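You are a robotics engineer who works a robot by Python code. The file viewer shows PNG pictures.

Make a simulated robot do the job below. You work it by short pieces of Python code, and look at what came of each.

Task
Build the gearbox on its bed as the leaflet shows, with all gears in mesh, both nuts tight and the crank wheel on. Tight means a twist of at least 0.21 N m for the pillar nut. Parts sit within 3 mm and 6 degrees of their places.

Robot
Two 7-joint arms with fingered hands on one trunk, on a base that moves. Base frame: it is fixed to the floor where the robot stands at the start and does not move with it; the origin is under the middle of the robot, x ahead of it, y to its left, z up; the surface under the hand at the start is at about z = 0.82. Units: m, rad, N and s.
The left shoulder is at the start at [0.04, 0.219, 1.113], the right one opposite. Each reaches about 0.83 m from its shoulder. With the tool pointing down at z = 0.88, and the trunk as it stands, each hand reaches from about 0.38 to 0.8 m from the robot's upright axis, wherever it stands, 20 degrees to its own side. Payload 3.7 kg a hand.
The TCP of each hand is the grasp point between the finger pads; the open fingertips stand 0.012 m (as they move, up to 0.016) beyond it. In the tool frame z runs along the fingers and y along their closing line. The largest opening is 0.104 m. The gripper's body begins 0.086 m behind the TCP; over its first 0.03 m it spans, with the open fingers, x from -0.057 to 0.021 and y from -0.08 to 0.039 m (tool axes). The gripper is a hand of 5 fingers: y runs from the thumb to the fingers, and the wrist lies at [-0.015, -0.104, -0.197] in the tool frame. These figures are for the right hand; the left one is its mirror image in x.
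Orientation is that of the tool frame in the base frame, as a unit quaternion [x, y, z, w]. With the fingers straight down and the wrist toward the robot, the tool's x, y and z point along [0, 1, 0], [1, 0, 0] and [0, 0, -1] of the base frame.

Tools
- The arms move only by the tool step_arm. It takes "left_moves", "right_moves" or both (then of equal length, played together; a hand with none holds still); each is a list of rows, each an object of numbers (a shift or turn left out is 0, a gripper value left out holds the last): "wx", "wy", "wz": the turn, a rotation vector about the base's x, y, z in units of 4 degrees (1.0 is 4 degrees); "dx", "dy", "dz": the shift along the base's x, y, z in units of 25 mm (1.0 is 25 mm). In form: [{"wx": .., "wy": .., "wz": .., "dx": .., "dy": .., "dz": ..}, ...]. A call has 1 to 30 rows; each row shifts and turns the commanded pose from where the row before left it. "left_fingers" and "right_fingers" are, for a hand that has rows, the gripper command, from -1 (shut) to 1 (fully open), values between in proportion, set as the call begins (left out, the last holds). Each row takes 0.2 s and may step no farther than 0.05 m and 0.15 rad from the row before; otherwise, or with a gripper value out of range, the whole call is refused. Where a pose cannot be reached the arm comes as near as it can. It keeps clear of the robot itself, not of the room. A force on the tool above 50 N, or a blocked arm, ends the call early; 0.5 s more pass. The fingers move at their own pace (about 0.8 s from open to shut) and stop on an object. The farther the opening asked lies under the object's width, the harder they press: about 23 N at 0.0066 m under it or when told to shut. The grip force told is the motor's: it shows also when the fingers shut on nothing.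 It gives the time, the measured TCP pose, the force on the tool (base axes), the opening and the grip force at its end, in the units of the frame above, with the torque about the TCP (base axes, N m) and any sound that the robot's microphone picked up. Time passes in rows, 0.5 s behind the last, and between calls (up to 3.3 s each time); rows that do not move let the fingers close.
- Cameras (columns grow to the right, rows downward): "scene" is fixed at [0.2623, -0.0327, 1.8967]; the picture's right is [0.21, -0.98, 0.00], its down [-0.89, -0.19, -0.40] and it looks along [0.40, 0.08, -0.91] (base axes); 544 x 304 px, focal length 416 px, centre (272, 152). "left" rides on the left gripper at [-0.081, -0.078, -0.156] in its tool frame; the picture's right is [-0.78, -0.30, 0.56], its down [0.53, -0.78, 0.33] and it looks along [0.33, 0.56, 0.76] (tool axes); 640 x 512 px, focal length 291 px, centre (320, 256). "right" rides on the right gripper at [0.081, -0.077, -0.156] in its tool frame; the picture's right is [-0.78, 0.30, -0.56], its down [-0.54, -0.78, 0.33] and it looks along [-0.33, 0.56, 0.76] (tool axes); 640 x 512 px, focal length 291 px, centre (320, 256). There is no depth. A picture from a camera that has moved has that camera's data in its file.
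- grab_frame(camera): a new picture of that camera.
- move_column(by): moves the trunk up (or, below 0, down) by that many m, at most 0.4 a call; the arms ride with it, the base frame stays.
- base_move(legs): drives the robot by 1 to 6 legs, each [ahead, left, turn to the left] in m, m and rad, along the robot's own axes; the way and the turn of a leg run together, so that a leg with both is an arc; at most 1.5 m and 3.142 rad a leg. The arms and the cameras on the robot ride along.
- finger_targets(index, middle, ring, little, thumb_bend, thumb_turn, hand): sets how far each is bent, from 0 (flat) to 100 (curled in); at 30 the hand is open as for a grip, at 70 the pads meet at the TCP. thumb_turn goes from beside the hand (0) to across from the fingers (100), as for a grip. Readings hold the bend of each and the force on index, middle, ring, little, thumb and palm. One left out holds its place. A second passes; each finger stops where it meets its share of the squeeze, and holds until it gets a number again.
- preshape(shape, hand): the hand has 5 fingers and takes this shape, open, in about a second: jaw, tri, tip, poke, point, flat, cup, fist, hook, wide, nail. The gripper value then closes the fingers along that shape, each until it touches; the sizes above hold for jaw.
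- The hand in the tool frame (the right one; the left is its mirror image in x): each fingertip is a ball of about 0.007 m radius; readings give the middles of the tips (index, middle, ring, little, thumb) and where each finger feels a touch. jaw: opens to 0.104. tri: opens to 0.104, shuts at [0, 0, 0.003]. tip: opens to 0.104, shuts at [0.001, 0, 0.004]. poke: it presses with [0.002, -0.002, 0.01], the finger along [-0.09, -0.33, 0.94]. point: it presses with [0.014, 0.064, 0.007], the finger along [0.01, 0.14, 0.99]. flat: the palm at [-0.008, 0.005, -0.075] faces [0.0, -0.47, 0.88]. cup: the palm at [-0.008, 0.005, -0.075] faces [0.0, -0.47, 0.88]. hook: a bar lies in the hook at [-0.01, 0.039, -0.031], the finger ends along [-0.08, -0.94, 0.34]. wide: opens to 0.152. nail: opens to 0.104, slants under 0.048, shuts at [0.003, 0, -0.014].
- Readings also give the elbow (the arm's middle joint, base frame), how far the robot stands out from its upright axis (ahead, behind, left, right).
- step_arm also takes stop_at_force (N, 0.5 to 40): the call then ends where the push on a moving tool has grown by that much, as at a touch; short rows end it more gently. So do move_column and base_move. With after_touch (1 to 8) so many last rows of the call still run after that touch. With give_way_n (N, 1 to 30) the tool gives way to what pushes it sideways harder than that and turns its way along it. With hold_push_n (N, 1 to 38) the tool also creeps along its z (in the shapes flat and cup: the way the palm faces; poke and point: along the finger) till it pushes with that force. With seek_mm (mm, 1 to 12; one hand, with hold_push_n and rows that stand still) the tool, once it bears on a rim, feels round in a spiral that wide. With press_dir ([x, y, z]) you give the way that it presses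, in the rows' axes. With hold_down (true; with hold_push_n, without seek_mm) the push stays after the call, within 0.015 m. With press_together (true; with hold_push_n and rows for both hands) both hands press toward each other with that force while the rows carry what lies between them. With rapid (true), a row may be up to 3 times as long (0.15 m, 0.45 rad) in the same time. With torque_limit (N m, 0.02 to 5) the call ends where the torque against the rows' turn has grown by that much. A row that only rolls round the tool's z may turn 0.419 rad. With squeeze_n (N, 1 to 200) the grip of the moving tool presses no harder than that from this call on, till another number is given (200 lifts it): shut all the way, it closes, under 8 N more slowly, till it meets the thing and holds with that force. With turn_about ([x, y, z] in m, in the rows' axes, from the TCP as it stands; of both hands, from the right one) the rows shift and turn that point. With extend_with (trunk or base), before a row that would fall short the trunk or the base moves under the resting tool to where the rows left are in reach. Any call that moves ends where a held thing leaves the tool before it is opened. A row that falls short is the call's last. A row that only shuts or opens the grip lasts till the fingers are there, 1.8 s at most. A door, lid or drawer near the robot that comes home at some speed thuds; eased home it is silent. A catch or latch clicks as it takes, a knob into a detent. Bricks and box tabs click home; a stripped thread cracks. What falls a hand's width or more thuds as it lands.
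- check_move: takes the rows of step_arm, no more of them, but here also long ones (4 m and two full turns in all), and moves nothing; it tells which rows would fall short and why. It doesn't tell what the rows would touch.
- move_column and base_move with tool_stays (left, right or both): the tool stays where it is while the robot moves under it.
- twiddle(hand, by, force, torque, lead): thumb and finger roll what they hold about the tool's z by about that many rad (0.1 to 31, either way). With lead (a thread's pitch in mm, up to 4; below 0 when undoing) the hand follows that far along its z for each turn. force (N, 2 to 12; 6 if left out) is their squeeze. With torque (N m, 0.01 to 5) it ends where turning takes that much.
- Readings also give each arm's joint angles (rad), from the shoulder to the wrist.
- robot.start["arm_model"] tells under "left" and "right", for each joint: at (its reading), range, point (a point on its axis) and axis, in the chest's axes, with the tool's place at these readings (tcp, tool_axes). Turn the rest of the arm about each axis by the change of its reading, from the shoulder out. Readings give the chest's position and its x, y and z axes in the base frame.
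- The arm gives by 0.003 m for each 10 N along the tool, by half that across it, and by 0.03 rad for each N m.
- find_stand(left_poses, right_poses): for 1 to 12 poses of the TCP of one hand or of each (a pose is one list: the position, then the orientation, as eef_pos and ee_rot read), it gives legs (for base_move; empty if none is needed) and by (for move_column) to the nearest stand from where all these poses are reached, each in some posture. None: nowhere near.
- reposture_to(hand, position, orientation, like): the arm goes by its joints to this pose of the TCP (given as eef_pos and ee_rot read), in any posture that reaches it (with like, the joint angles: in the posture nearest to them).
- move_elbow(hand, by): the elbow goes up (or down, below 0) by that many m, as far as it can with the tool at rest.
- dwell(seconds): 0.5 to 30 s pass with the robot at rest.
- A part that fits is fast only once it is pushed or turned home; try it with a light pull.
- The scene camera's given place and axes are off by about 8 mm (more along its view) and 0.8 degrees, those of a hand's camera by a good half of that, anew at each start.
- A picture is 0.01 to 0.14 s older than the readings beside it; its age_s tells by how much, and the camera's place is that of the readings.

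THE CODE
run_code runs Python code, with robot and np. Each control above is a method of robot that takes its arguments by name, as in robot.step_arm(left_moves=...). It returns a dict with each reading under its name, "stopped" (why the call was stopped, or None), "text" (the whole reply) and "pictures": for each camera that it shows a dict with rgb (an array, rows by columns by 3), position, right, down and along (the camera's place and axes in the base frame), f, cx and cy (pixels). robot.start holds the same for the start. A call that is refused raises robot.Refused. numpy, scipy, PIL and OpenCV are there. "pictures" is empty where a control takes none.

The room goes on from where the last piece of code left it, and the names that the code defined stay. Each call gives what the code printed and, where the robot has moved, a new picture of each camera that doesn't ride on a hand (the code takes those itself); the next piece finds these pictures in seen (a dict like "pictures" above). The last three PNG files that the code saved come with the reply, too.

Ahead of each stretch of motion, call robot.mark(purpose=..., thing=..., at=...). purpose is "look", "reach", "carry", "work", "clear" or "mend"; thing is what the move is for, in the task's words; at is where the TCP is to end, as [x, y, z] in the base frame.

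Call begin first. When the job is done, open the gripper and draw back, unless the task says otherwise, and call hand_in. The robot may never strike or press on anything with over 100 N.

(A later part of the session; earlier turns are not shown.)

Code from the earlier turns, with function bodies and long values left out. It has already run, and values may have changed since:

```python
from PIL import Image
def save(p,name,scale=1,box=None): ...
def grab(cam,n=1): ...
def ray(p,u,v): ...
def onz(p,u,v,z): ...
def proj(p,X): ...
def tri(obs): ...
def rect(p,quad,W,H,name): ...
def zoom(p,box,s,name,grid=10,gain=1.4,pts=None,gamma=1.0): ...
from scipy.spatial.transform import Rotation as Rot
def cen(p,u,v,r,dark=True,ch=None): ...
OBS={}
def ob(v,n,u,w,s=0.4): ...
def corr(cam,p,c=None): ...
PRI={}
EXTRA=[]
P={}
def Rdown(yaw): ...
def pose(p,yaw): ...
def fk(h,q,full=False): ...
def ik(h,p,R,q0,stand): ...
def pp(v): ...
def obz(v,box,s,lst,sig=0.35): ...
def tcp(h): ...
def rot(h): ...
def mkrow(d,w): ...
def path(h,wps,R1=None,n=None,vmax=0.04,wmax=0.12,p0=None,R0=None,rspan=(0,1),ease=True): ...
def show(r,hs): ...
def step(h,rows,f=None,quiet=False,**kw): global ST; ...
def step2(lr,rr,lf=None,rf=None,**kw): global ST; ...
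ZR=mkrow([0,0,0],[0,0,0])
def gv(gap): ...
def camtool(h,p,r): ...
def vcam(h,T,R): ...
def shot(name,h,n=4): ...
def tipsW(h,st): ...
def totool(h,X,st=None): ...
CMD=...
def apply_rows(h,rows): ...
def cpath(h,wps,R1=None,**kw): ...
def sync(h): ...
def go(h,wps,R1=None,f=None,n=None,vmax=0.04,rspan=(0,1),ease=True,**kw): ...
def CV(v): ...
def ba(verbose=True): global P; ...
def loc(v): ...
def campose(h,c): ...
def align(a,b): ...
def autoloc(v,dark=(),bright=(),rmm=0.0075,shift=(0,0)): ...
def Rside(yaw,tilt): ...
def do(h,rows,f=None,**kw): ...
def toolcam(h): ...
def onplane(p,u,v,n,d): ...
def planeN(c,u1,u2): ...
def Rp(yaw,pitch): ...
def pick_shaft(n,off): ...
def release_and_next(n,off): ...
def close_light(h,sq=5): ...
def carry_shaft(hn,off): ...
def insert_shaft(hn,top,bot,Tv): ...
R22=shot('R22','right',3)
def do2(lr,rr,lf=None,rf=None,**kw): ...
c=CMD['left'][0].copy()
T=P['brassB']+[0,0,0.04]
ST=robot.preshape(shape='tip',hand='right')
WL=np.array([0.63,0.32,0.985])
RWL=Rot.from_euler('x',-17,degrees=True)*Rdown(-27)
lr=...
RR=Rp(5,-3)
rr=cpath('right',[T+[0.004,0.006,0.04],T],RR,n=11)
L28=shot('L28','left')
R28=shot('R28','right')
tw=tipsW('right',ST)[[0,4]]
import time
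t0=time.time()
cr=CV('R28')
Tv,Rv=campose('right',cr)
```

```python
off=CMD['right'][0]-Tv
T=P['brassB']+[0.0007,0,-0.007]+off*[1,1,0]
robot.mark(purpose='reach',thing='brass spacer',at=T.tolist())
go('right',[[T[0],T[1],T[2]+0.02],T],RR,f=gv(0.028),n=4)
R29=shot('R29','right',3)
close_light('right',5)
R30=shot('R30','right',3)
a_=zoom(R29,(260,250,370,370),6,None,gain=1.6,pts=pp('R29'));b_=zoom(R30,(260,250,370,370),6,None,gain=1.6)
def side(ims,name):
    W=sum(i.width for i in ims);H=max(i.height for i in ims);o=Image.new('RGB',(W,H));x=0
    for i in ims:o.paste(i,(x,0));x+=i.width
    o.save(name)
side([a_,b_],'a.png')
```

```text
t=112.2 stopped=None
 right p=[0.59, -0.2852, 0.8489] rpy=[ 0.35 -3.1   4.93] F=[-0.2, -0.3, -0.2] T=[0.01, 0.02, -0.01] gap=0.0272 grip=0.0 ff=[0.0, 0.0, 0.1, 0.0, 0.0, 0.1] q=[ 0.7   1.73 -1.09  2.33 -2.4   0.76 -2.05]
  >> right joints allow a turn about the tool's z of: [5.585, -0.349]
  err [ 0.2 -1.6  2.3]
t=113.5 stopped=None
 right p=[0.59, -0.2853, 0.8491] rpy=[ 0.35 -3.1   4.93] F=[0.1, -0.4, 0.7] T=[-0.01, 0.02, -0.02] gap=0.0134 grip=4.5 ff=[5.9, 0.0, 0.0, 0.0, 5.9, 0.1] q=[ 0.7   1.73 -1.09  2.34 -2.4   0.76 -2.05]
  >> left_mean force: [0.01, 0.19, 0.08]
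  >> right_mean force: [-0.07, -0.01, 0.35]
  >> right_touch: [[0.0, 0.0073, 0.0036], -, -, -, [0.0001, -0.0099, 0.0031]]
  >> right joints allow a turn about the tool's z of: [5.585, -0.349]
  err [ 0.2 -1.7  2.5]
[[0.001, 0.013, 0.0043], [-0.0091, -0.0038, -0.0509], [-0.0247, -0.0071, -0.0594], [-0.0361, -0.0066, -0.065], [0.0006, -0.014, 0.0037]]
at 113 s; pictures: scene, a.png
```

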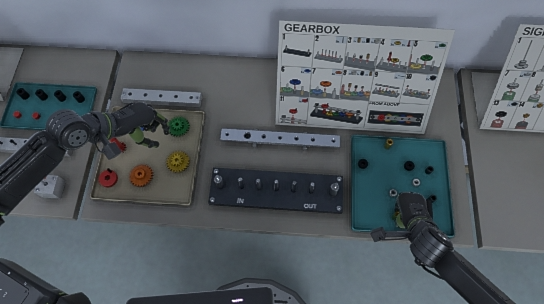

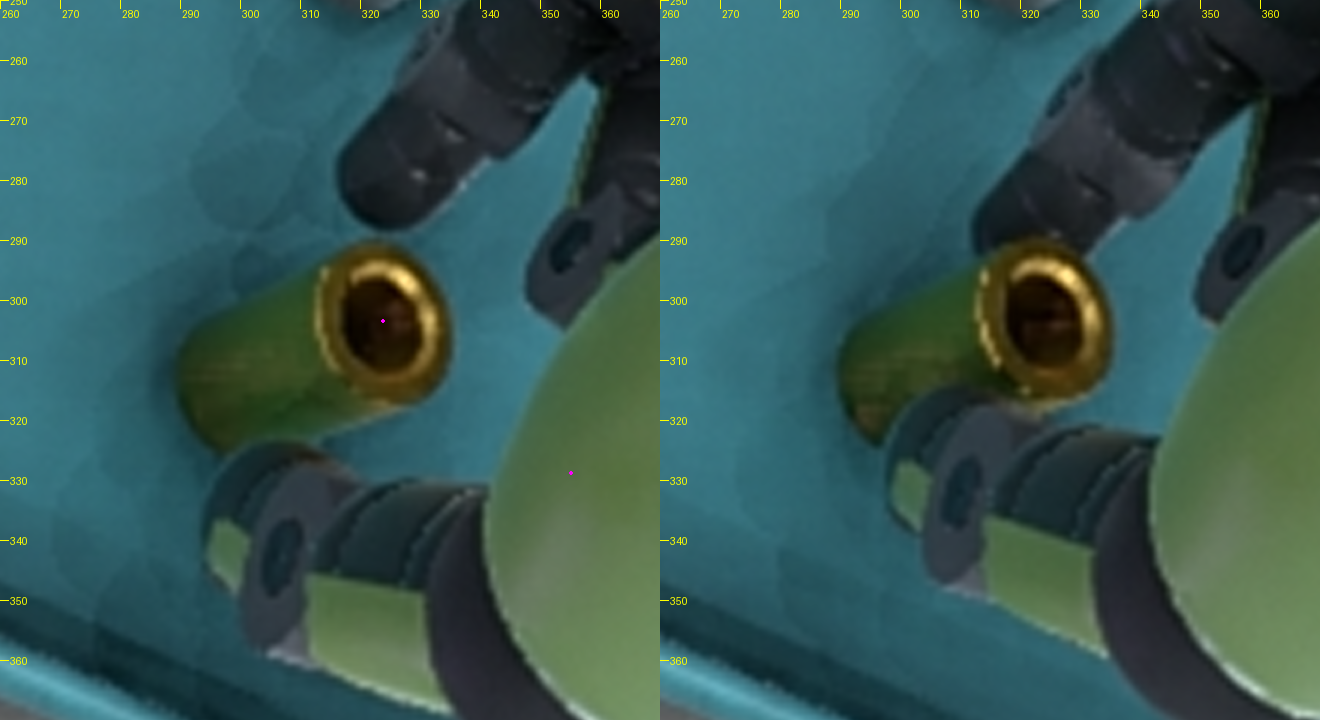

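```python
def carry_to(h,T,R1,thing,lift=0.03,zs=0.975,vmax=0.04):
    c=CMD[h][0].copy();T=np.array(T);d=T-c;d[2]=0;u=d/np.linalg.norm(d)
    w1=c+[0,0,lift];w2=c+u*0.02;w2[2]=zs-0.02;w3=c+d*0.6;w3[2]=zs;w4=T-u*0.012;w4[2]=min(zs-0.008,T[2]+0.025)
    rows=[mkrow([0,0,0.004],[0,0,0]),mkrow([0,0,0.008],[0,0,0])]
    rows+=path(h,[w1+[0,0,0.01],w2,w3,w4,T],R1,p0=c+[0,0,0.012],R0=CMD[h][1],vmax=vmax,rspan=(0.2,0.9))
    robot.mark(purpose='carry',thing=thing,at=T.tolist())
    do(h,rows);print(ST[h+'_fingertips'][0],ST[h+'_fingertips'][4])
carry_to('right',P['s5']+[0.001,0.001,0.032],RR,'brass spacer',zs=0.97)
R31=shot('R31','right',3);L31=shot('L31','left',3)
zoom(R31,(170,220,370,370),7,'a.png',gain=1.8,pts=pp('R31'))
zoom(L31,(560,20,640,160),9,'b.png',gain=1.5)
```

```text
t=117.5 stopped=None
 right p=[0.612, -0.0611, 0.9352] rpy=[ 0.27 -3.17  4.94] F=[-0.1, -0.2, 0.2] T=[-0.04, -0.01, -0.04] gap=0.0115 grip=4.8 ff=[6.0, 0.1, 0.0, 0.0, 6.1, 0.0] q=[ 1.18  0.81 -1.09  2.37 -2.34  1.79 -1.81]
  >> right_touch: [[-0.0004, 0.0095, 0.0043], -, -, -, [0.0009, -0.0082, 0.0028]]
  >> right joints allow a turn about the tool's z of: [5.061, -0.873]
  err [-0.1 -2.4  2.4]
[-0.0004, 0.0133, 0.0034] [0.0006, -0.014, 0.0037]
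at 118 s; pictures: scene, a.png, b.png
```

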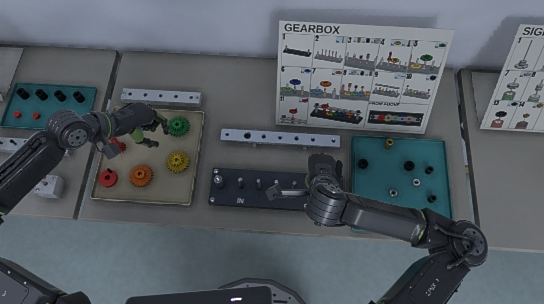

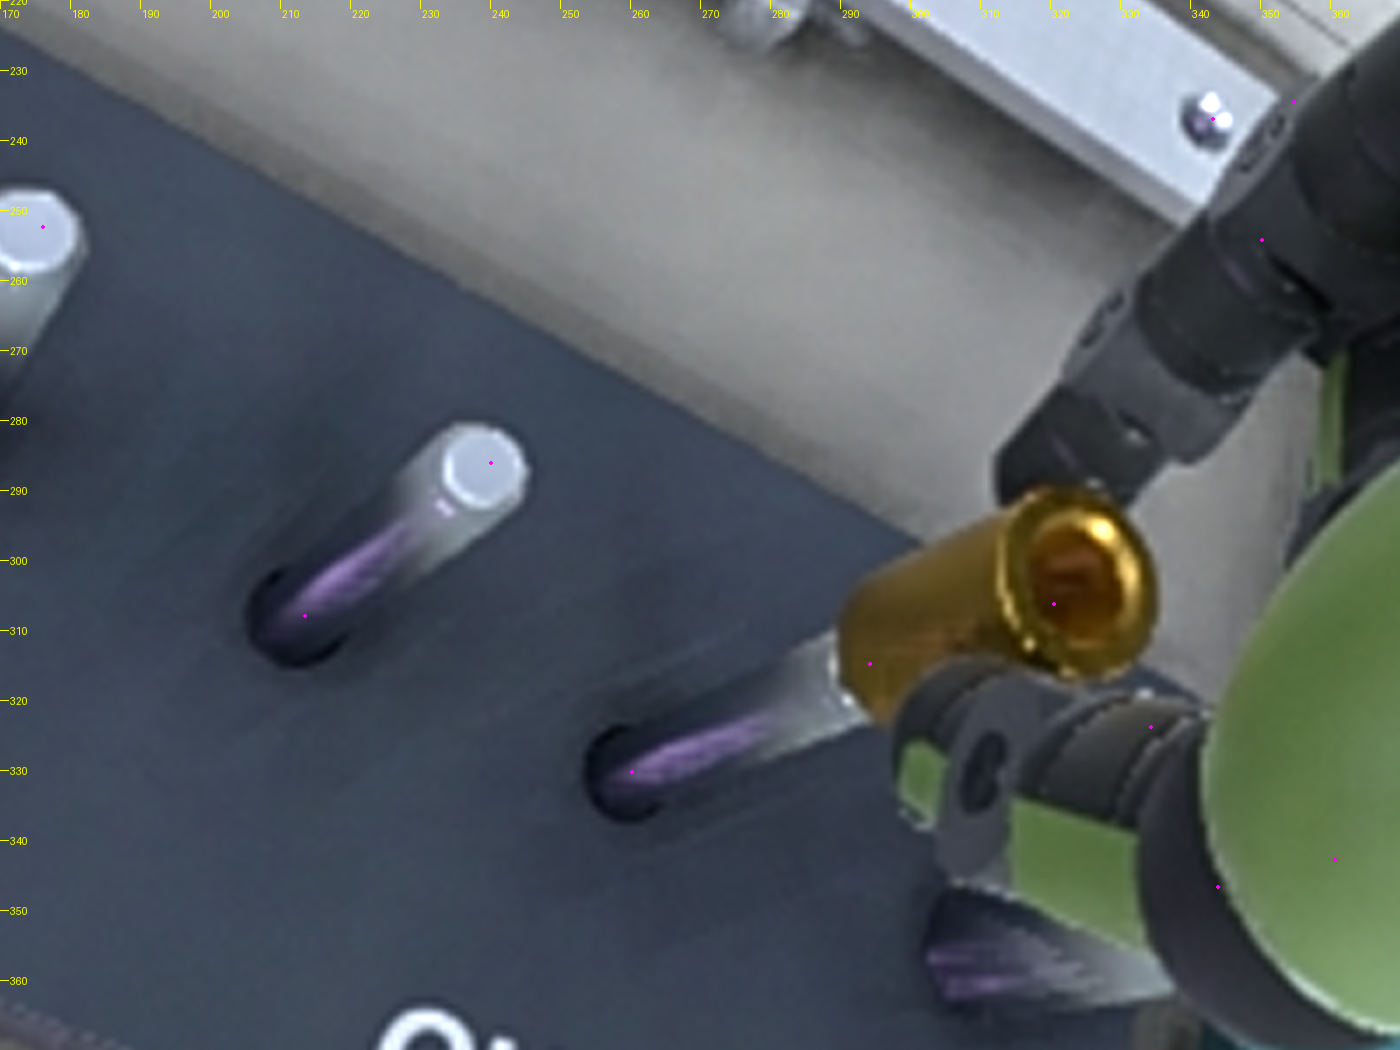

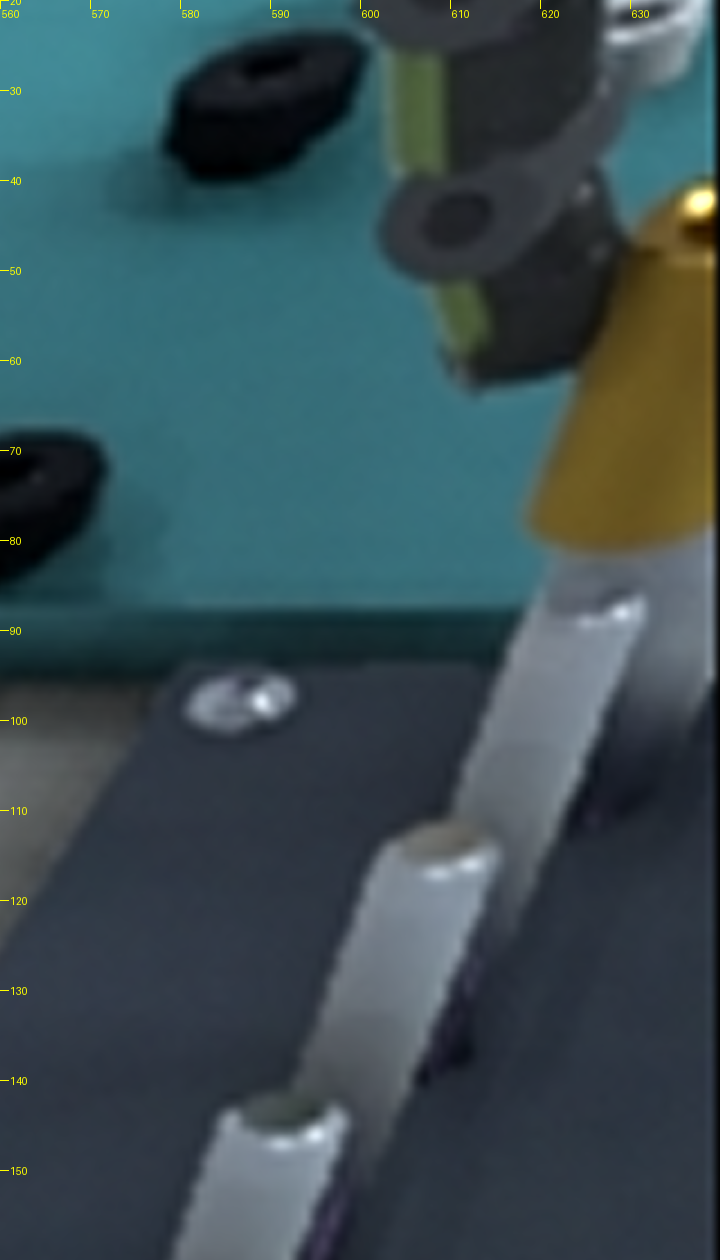

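```python
def circ(C,r,n=36,R=None):
    t=np.linspace(0,2*np.pi,n,endpoint=False);c=np.c_[r*np.cos(t),r*np.sin(t),0*t]
    return np.array(C)+(c if R is None else R.apply(c))
obz('R31',(170,220),7,[('s4',483,466),('h4',297,614),('h5',628,773),('b6',1209,120),('s3',30,231)],0.35)
cr=loc('R31');Tv,Rv=campose('right',cr);print(Tv,CMD['right'][0],(Rv*Rdown(0).inv()).as_euler('xyz',degrees=True))
obz('R29',(260,250),6,[('brassB',383,323)],0.35);c29=loc('R29');T29,R29r=campose('right',c29);tt=R29r.inv().apply(P['brassB']-T29);print('top in tool',tt)
top=Tv+Rv.apply(tt);top=onz(cr,324,303.3,top[2]);print(top,P['s5'])
obz('L31',(560,20),9,[('s5',596,596),('s4',445,843),('s3',283,1112),('bs3',242,702)],0.35)
for n in ['bs1','bs2']: ob('L31',n,*cen(L31,*proj(CV('L28'),P[n]),8,dark=False),0.35)
cl=loc('L31')
pts=np.r_[circ(top,0.008),circ(top-[0,0,0.03],0.008),circ(P['s5'],0.004,16)]
zoom(R31,(270,280,345,335),14,'a.png',gain=1.8,pts=proj(cr,pts))
zoom(L31,(600,30,640,110),12,'b.png',gain=1.5,pts=proj(cl,pts))
```

```text
R31 loc [ 0.8 -0.3  0.5 -0.8  0.   0.4] res {'s4': 0.1, 'h4': 0.6, 'h5': 0.3, 'b6': 0.2, 's3': 0.4}
[ 0.6103388  -0.0606646   0.93551662] [ 0.61208181 -0.0586982   0.93276635] [ 0.35436247 -3.03812046  4.95210979]
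R29 loc [ 0.  -0.1  0.   0.2  0.  -0. ] res {'brassB': 0.0}
top in tool [ 0.00151314 -0.00152013 -0.00631163]
[ 0.60875213 -0.05932812  0.94174804] [ 0.61108181 -0.0596982   0.90076635]
L31 loc [ 0.8 -0.6  1.7  2.1 -0.6 -0. ] res {'s5': 0.6, 's4': 0.2, 's3': 0.5, 'bs3': 0.6, 'bs1': 0.3, 'bs2': 0.1}
at 118 s; pictures: a.png, b.png
```

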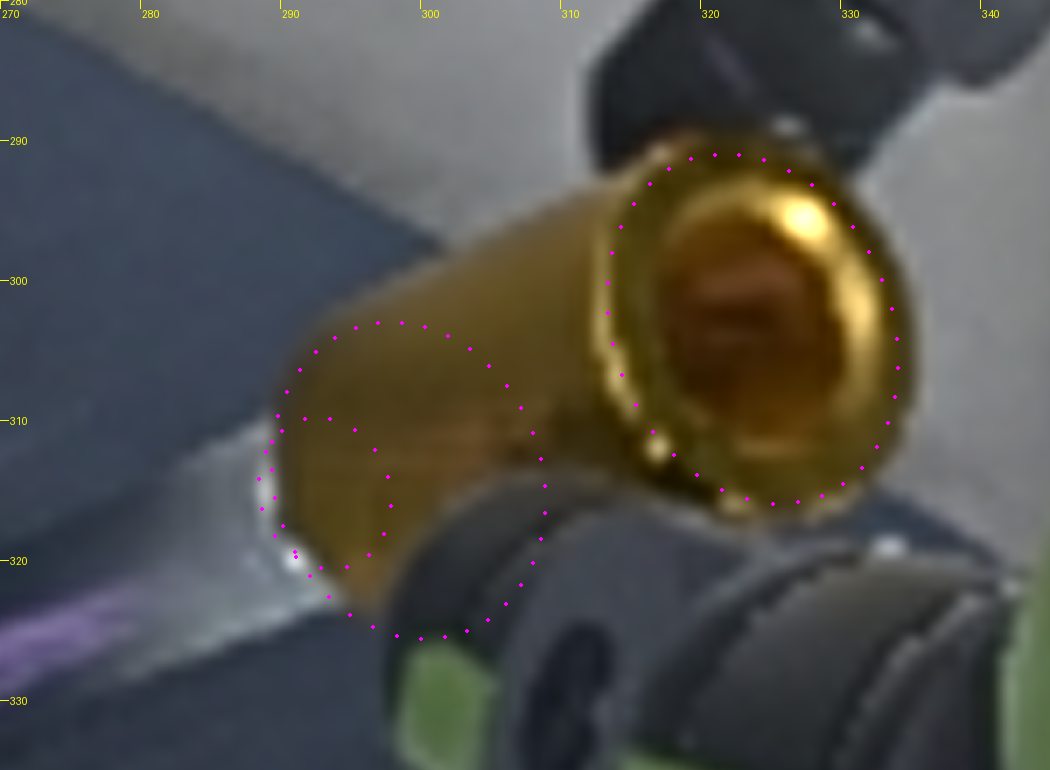

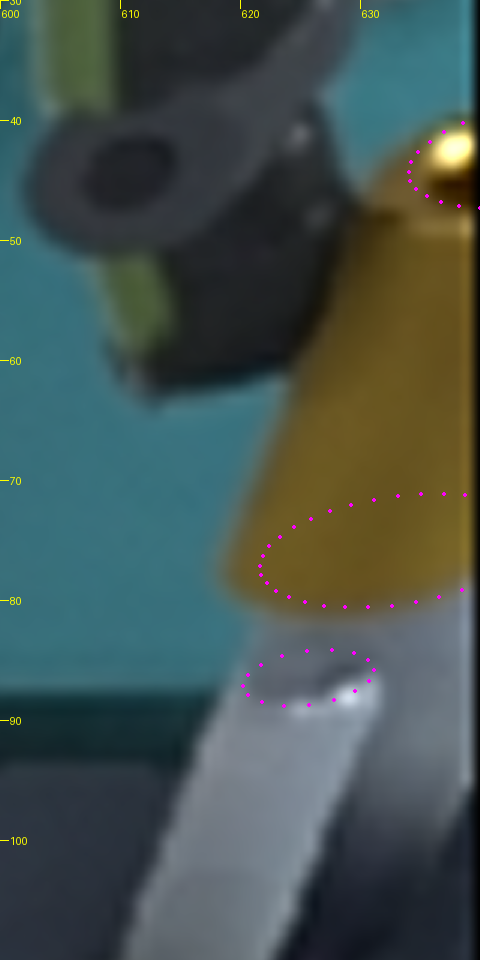

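```python
def slide_on(h,d,gap,total,thing,dR=None,force=2.5,st=0.004):
    c=CMD[h][0].copy();R1=CMD[h][1] if dR is None else dR*CMD[h][1]
    g=max(gap-0.003,0)
    rows=cpath(h,[c+[d[0],d[1],-g]],R1,n=2,ease=False);n=int(np.ceil((total-g)/st))
    rows+=[mkrow([0,0,-(total-g)/n],[0,0,0])]*n
    robot.mark(purpose='work',thing=thing,at=(c+[d[0],d[1],-total]).tolist())
    r=do(h,rows,stop_at_force=force);s=c[2]-CMD[h][0][2];print('went',round(s,4),'of',total);return s
s=slide_on('right',[0.0017,0.0003],0.009,0.054,'brass spacer')
R32=shot('R32','right',3);L32=shot('L32','left',3)
zoom(R32,(230,250,370,370),7,'a.png',gain=1.8)
zoom(L32,(560,20,640,160),7,'b.png',gain=1.5)
```

```text
t=120.8 stopped=None
 right p=[0.614, -0.0608, 0.8818] rpy=[ 0.27 -3.17  4.94] F=[-0.3, -0.4, 0.2] T=[-0.02, -0.01, 0.01] gap=0.0114 grip=4.3 ff=[5.5, 0.1, 0.0, 0.0, 5.8, 0.0] q=[ 1.07  0.84 -1.18  2.35 -2.51  1.67 -1.8 ]
  >> right_touch: [[0.0005, 0.0088, 0.0043], -, -, -, [0.0009, -0.009, 0.0041]]
  >> right joints allow a turn about the tool's z of: [5.061, -0.873]
  err [ 0.2 -2.4  3. ]
went 0.054 of 0.054
at 121 s; pictures: scene, a.png, b.png
```

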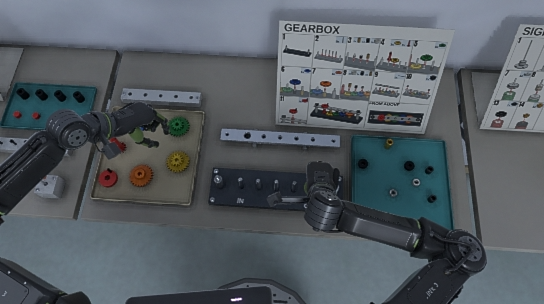

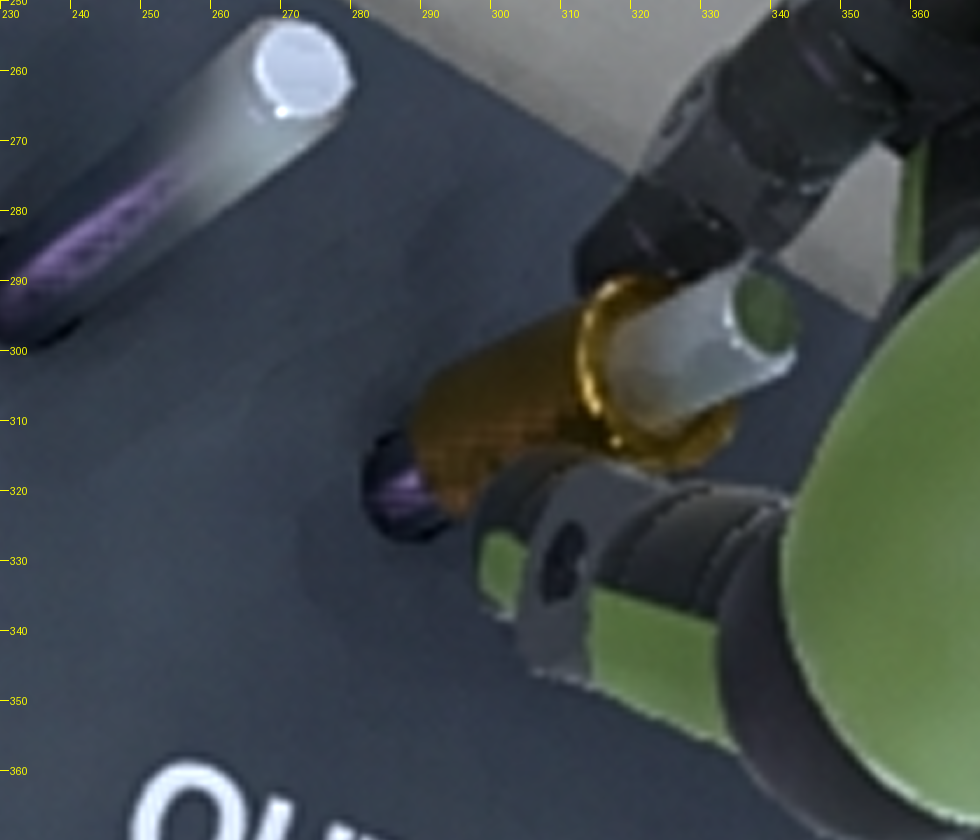

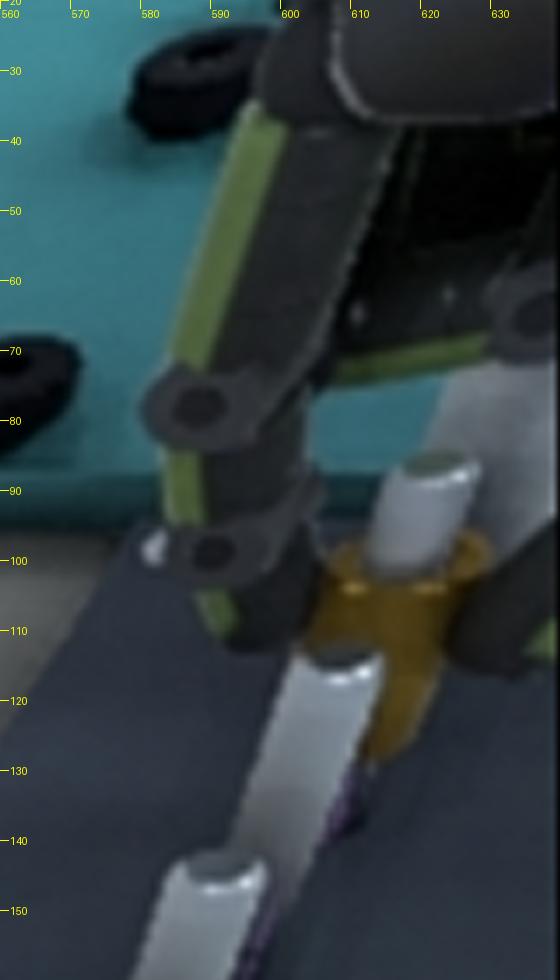

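```python
def release_go(h,T,R1,thing_old,thing,gap_rel=0.028,gap=None,lift=0.045,zs=0.96,vmax=0.042,sq=9):
    c=CMD[h][0].copy();T=np.array(T);d=T-c;d[2]=0;u=d/np.linalg.norm(d)
    robot.mark(purpose='clear',thing=thing_old,at=(c+[0,0,lift]).tolist())
    do(h,[ZR],gv(gap_rel),squeeze_n=sq,quiet=True)
    w1=c+[0,0,lift];w2=c+u*0.035;w2[2]=max(zs-0.008,w1[2]+0.005);w3=c+d*0.65;w3[2]=zs-0.01;w4=T-u*0.004+[0,0,0.035]
    rows=cpath(h,[w1],n=max(2,int(np.ceil(lift/0.02))),ease=False)+path(h,[w2,w3,w4,T],R1,p0=w1,R0=CMD[h][1],vmax=vmax,rspan=(0.1,0.8))
    robot.mark(purpose='reach',thing=thing,at=T.tolist())
    if gap is None: do(h,rows)
    else:
        k=len(rows);do(h,rows,gv(gap))
OFR=np.array([0.0008,0.0022,0])
release_go('right',P['blackB']+OFR+[0,0,-0.007],RR,'brass spacer','black spacer',gap_rel=0.03,lift=0.04)
R33=shot('R33','right',3);L33=shot('L33','left',3)
side([zoom(R33,(260,250,370,370),7,None,gain=2.2,pts=pp('R33')),zoom(L33,(560,60,640,180),7,None,gain=1.5)],'a.png')
```

```text
t=126.1 stopped=None
 right p=[0.6514, -0.3732, 0.8402] rpy=[ 0.19 -2.93  5.1 ] F=[0.7, 0.3, -0.4] T=[-0.01, 0.0, 0.03] gap=0.0307 grip=0.0 ff=[0.0, 0.0, 0.0, 0.0, 0.0, 0.1] q=[ 0.82  1.68 -1.16  1.95 -2.01  0.59 -2.56]
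  >> right joints allow a turn about the tool's z of: [5.934, 0.0]
  err [-3.  -2.7  3.5]
at 126 s; pictures: scene, a.png
```

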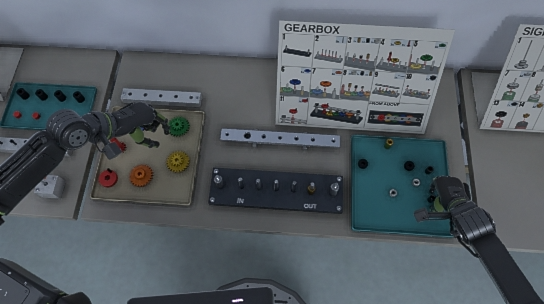

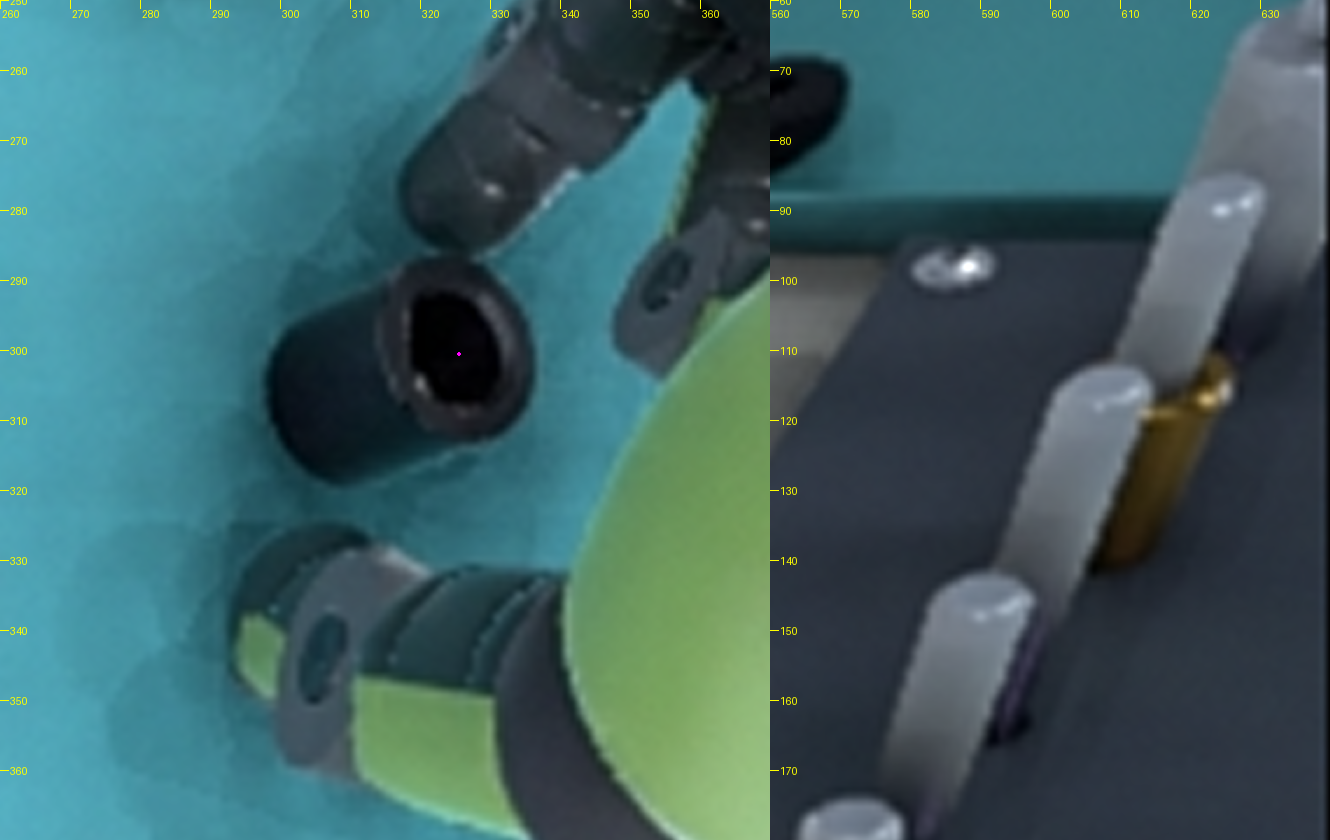

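```python
def centre_close(h,v,n,u,w,want=(0.0003,-0.0005),sq=5,dz=0):
    ob(v,n,u,w,0.35);c=loc(v);Tv,Rv=campose(h,c);tt=Rv.inv().apply(P[n]-Tv)
    up=Rv.inv().apply([0,0,1]);at=tt+up*(0.0035-tt[2])/up[2]
    d=Rv.apply([at[0]-want[0],at[1]-want[1],0]);d[2]=dz;print('top in tool',tt.round(4),'at pinch',at.round(4),'shift',d.round(4))
    if np.linalg.norm(d)>0.0012: do(h,[mkrow(d,[0,0,0])]+[ZR]*4,-1,squeeze_n=sq,quiet=True)
    if min(ST[h+'_finger forces'][0],ST[h+'_finger forces'][4])<3: ok=close_light(h,sq)
    else: ok=True;show(ST,[h])
    return ok,tt[2]+dz
ok,ztop=centre_close('right','R33','blackB',260+455/7,250+348/7)
R34=shot('R34','right',2)
if ok: carry_to('right',P['s4']+[0.003,0.0015,0.02],RR,'black spacer',zs=0.955)
R35=shot('R35','right',3);L35=shot('L35','left',3)
zoom(R35,(170,220,370,370),7,'a.png',gain=1.8,pts=pp('R35'))
side([zoom(R34,(260,250,370,370),7,None,gain=2.2),zoom(L35,(570,50,640,160),10,None,gain=1.8)],'b.png')
```

```text
R33 loc [ 0.3  0.4 -0.1 -0.6  0.5 -0.1] res {'blackB': 0.0}
top in tool [ 0.0005  0.0026 -0.0042] at pinch [0.0005 0.0022 0.0035] shift [0.0026 0.0004 0.    ]
t=127.6 stopped=None
 right p=[0.6547, -0.3722, 0.8394] rpy=[ 0.19 -2.93  5.1 ] F=[-0.1, 0.0, 0.9] T=[0.01, -0.05, -0.01] gap=0.011 grip=4.6 ff=[5.0, 0.0, 0.1, 0.1, 5.1, 0.1] q=[ 0.82  1.67 -1.15  1.94 -2.    0.6  -2.56]
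  >> left_mean force: [-0.16, -0.11, 0.18]
  >> right_mean force: [0.07, -0.05, -0.01]
  >> right_touch: [[-0.001, 0.0098, 0.0042], -, -, -, [-0.0003, -0.0075, 0.0039]]
  >> right joints allow a turn about the tool's z of: [5.934, 0.0]
t=132.8 stopped=None
 right p=[0.6083, -0.016, 0.9202] rpy=[ 0.11 -3.    5.1 ] F=[-0.3, -0.1, 0.1] T=[0.02, -0.02, 0.01] gap=0.009 grip=5.2 ff=[5.2, 0.1, 0.0, 0.0, 5.3, 0.1] q=[ 1.35  0.69 -1.34  2.31 -2.35  1.75 -1.63]
  >> right_touch: [[-0.0011, 0.0098, 0.0047], -, -, -, [0.0, -0.0073, 0.004]]
  >> right joints allow a turn about the tool's z of: [5.061, -1.047]
  err [-0.3 -2.7 -0.6]
[-0.0003, 0.0142, 0.0034] [0.0002, -0.0136, 0.0038]
at 133 s; pictures: scene, a.png, b.png
```

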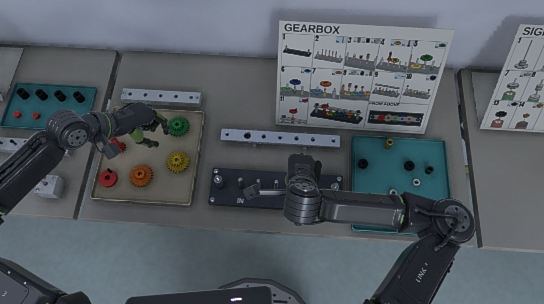

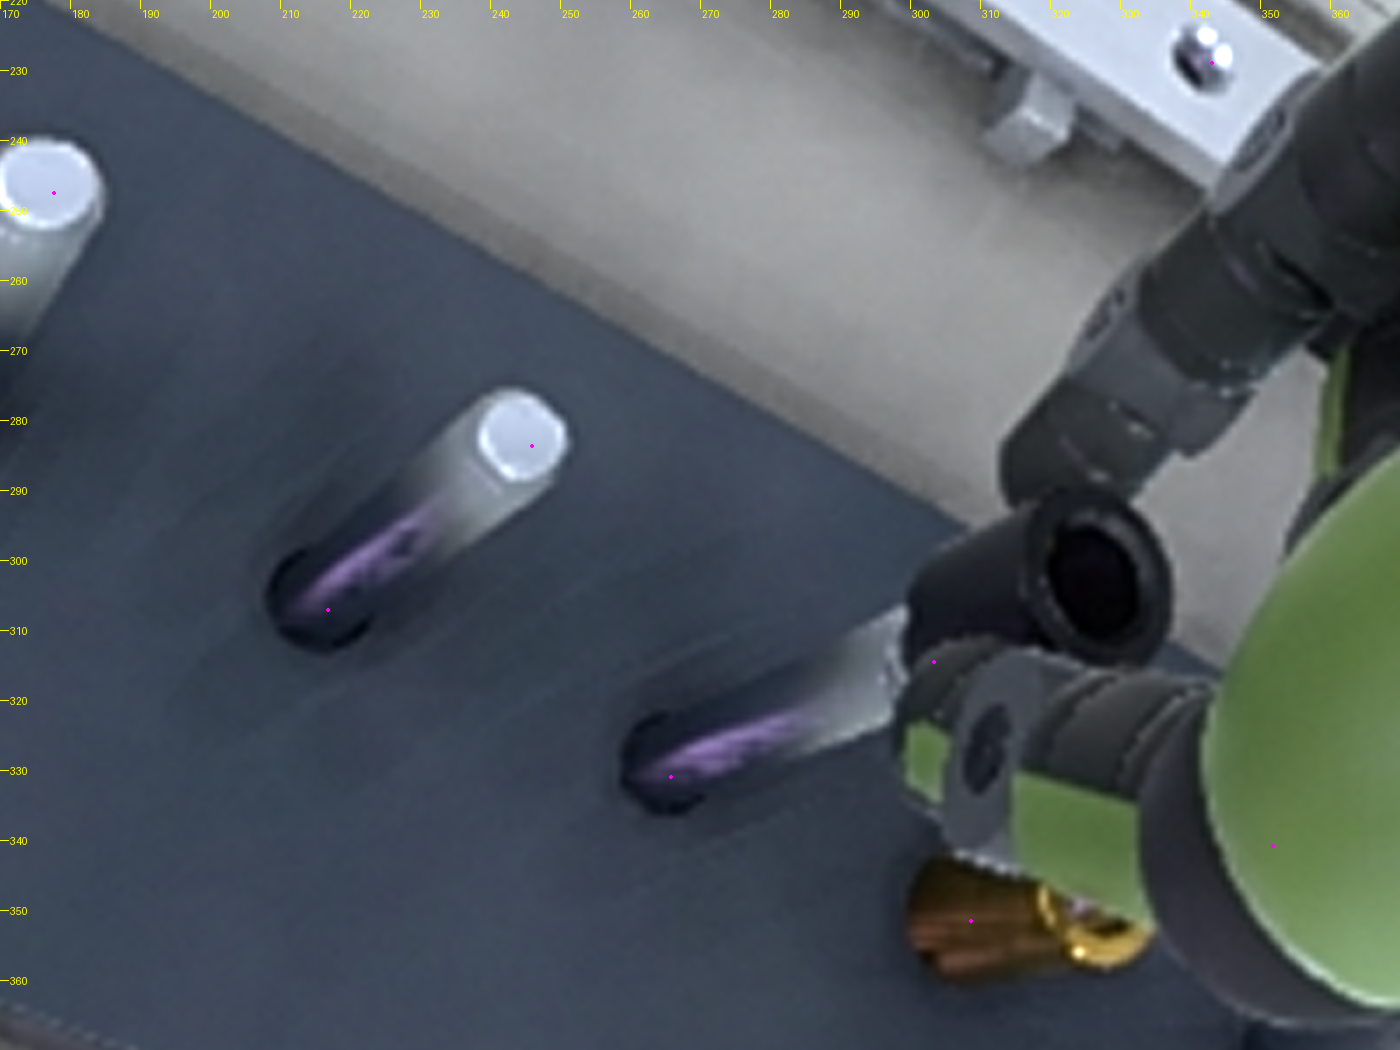

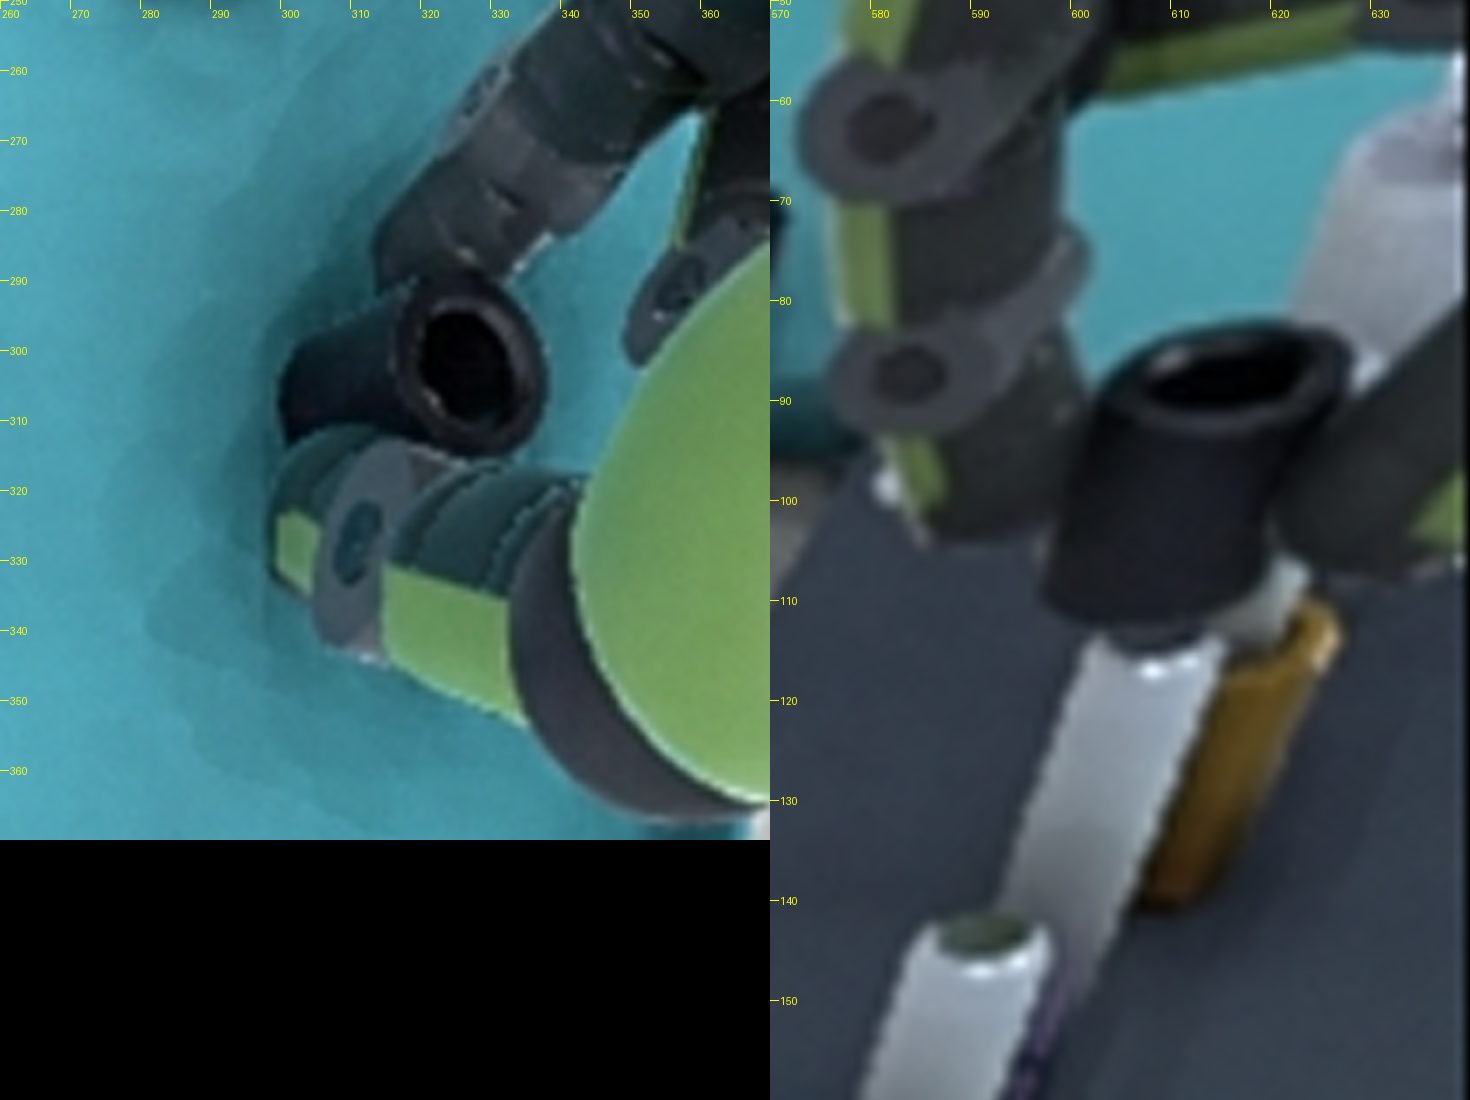

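```python
obz('R35',(170,220),7,[('s3',523,436),('h3',322,600),('h4',668,764),('b5',1204,58),('s2',48,184)],0.35)
cr=loc('R35')
obz('L35',(570-77,50),10,[('s4',1162,640),('s3',985,937)],0.35)
for n in ['bs1','bs2']: ob('L35',n,*cen(L35,*proj(CV('L28'),P[n]),8,dark=False),0.35)
cl=loc('L35')
top,e=tri([(cr,170+1095/7,220+580/7),(cl,493+1228/10,50+377/10)]);print(top,e,P['s4'],campose('right',cr)[0],CMD['right'][0])
pts=np.r_[circ(top,0.009),circ(top-[0,0,0.02],0.009)]
side([zoom(R35,(280,280,345,335),10,None,gain=2.2,pts=proj(cr,pts)),zoom(L35,(590,70,640,125),10,None,gain=1.8,pts=proj(cl,pts))],'a.png')
d=P['s4']-top
if np.hypot(*d[:2])<0.004:
    s=slide_on('right',d,top[2]-0.02-P['s4'][2],CMD['right'][0][2]-0.881,'black spacer')
R36=shot('R36','right',2);zoom(R36,(230,250,370,370),7,'b.png',gain=1.8)
```

```text
R35 loc [ 0.8  0.6 -1.  -1.4  1.   0.6] res {'s3': 0.2, 'h3': 0.1, 'h4': 0.6, 'b5': 0.3, 's2': 0.1}
L35 loc [ 1.2 -0.8  0.8  0.6  0.5 -0. ] res {'s4': 0.1, 's3': 0.3, 'bs1': 0.2, 'bs2': 0.2}
[ 0.6084933  -0.01735776  0.92519751] [array([ 0.1, -0.1]), array([0.1, 0.1])] [ 0.60560356 -0.01482621  0.90080634] [ 0.60664981 -0.01569673  0.92190859] [ 0.60860356 -0.01332621  0.92080634]
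t=135.5 stopped=None
 right p=[0.6045, -0.0137, 0.8827] rpy=[ 0.12 -2.84  5.1 ] F=[0.4, -0.2, 0.2] T=[0.0, -0.01, -0.03] gap=0.0089 grip=5.3 ff=[5.2, 0.1, 0.0, 0.1, 5.4, 0.0] q=[ 1.28  0.69 -1.41  2.3  -2.46  1.7  -1.61]
  >> right_touch: [[-0.0016, 0.0097, 0.0043], -, -, -, [0.0002, -0.0084, 0.0042]]
  >> right joints allow a turn about the tool's z of: [4.887, -1.047]
  err [-1.2 -2.9  1.7]
went 0.0398 of 0.03980634025800578
at 136 s; pictures: scene, a.png, b.png
```

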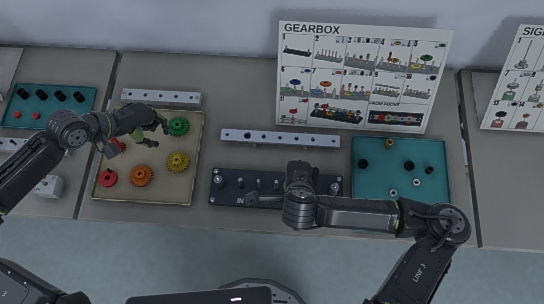

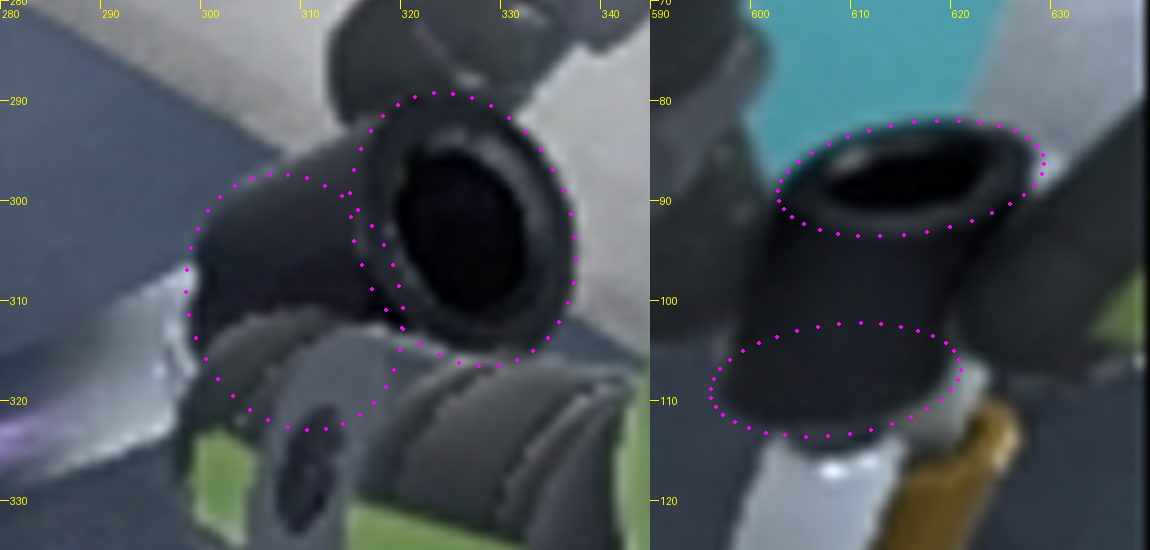

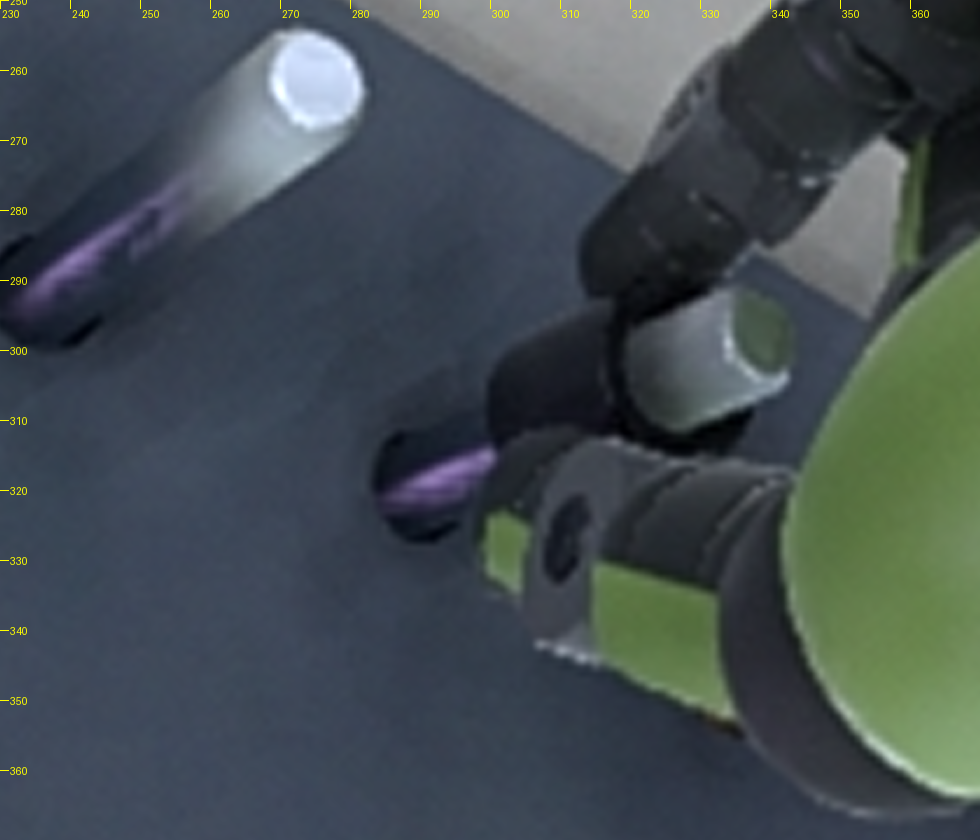

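```python
release_go('right',P['whiteA']+[0.002,0.0025,0.004],RR,'black spacer','white spacer',gap_rel=0.03,lift=0.04)
R37=shot('R37','right',3);L37=shot('L37','left',3)
side([zoom(R37,(260,250,370,370),7,None,gain=1.6,pts=pp('R37')),zoom(L37,(560,60,640,180),7,None,gain=1.5)],'a.png')
```

```text
t=140.6 stopped=None
 right p=[0.6541, -0.2709, 0.8403] rpy=[ 0.19 -3.09  5.02] F=[-0.2, 0.5, -0.4] T=[0.02, 0.01, 0.01] gap=0.0303 grip=0.1 ff=[0.0, 0.0, 0.1, 0.0, 0.1, 0.0] q=[ 1.05  1.5  -1.31  2.14 -2.31  0.88 -2.19]
  >> right joints allow a turn about the tool's z of: [5.585, -0.349]
  err [ 0.  -0.3  1.9]
at 141 s; pictures: scene, a.png
```

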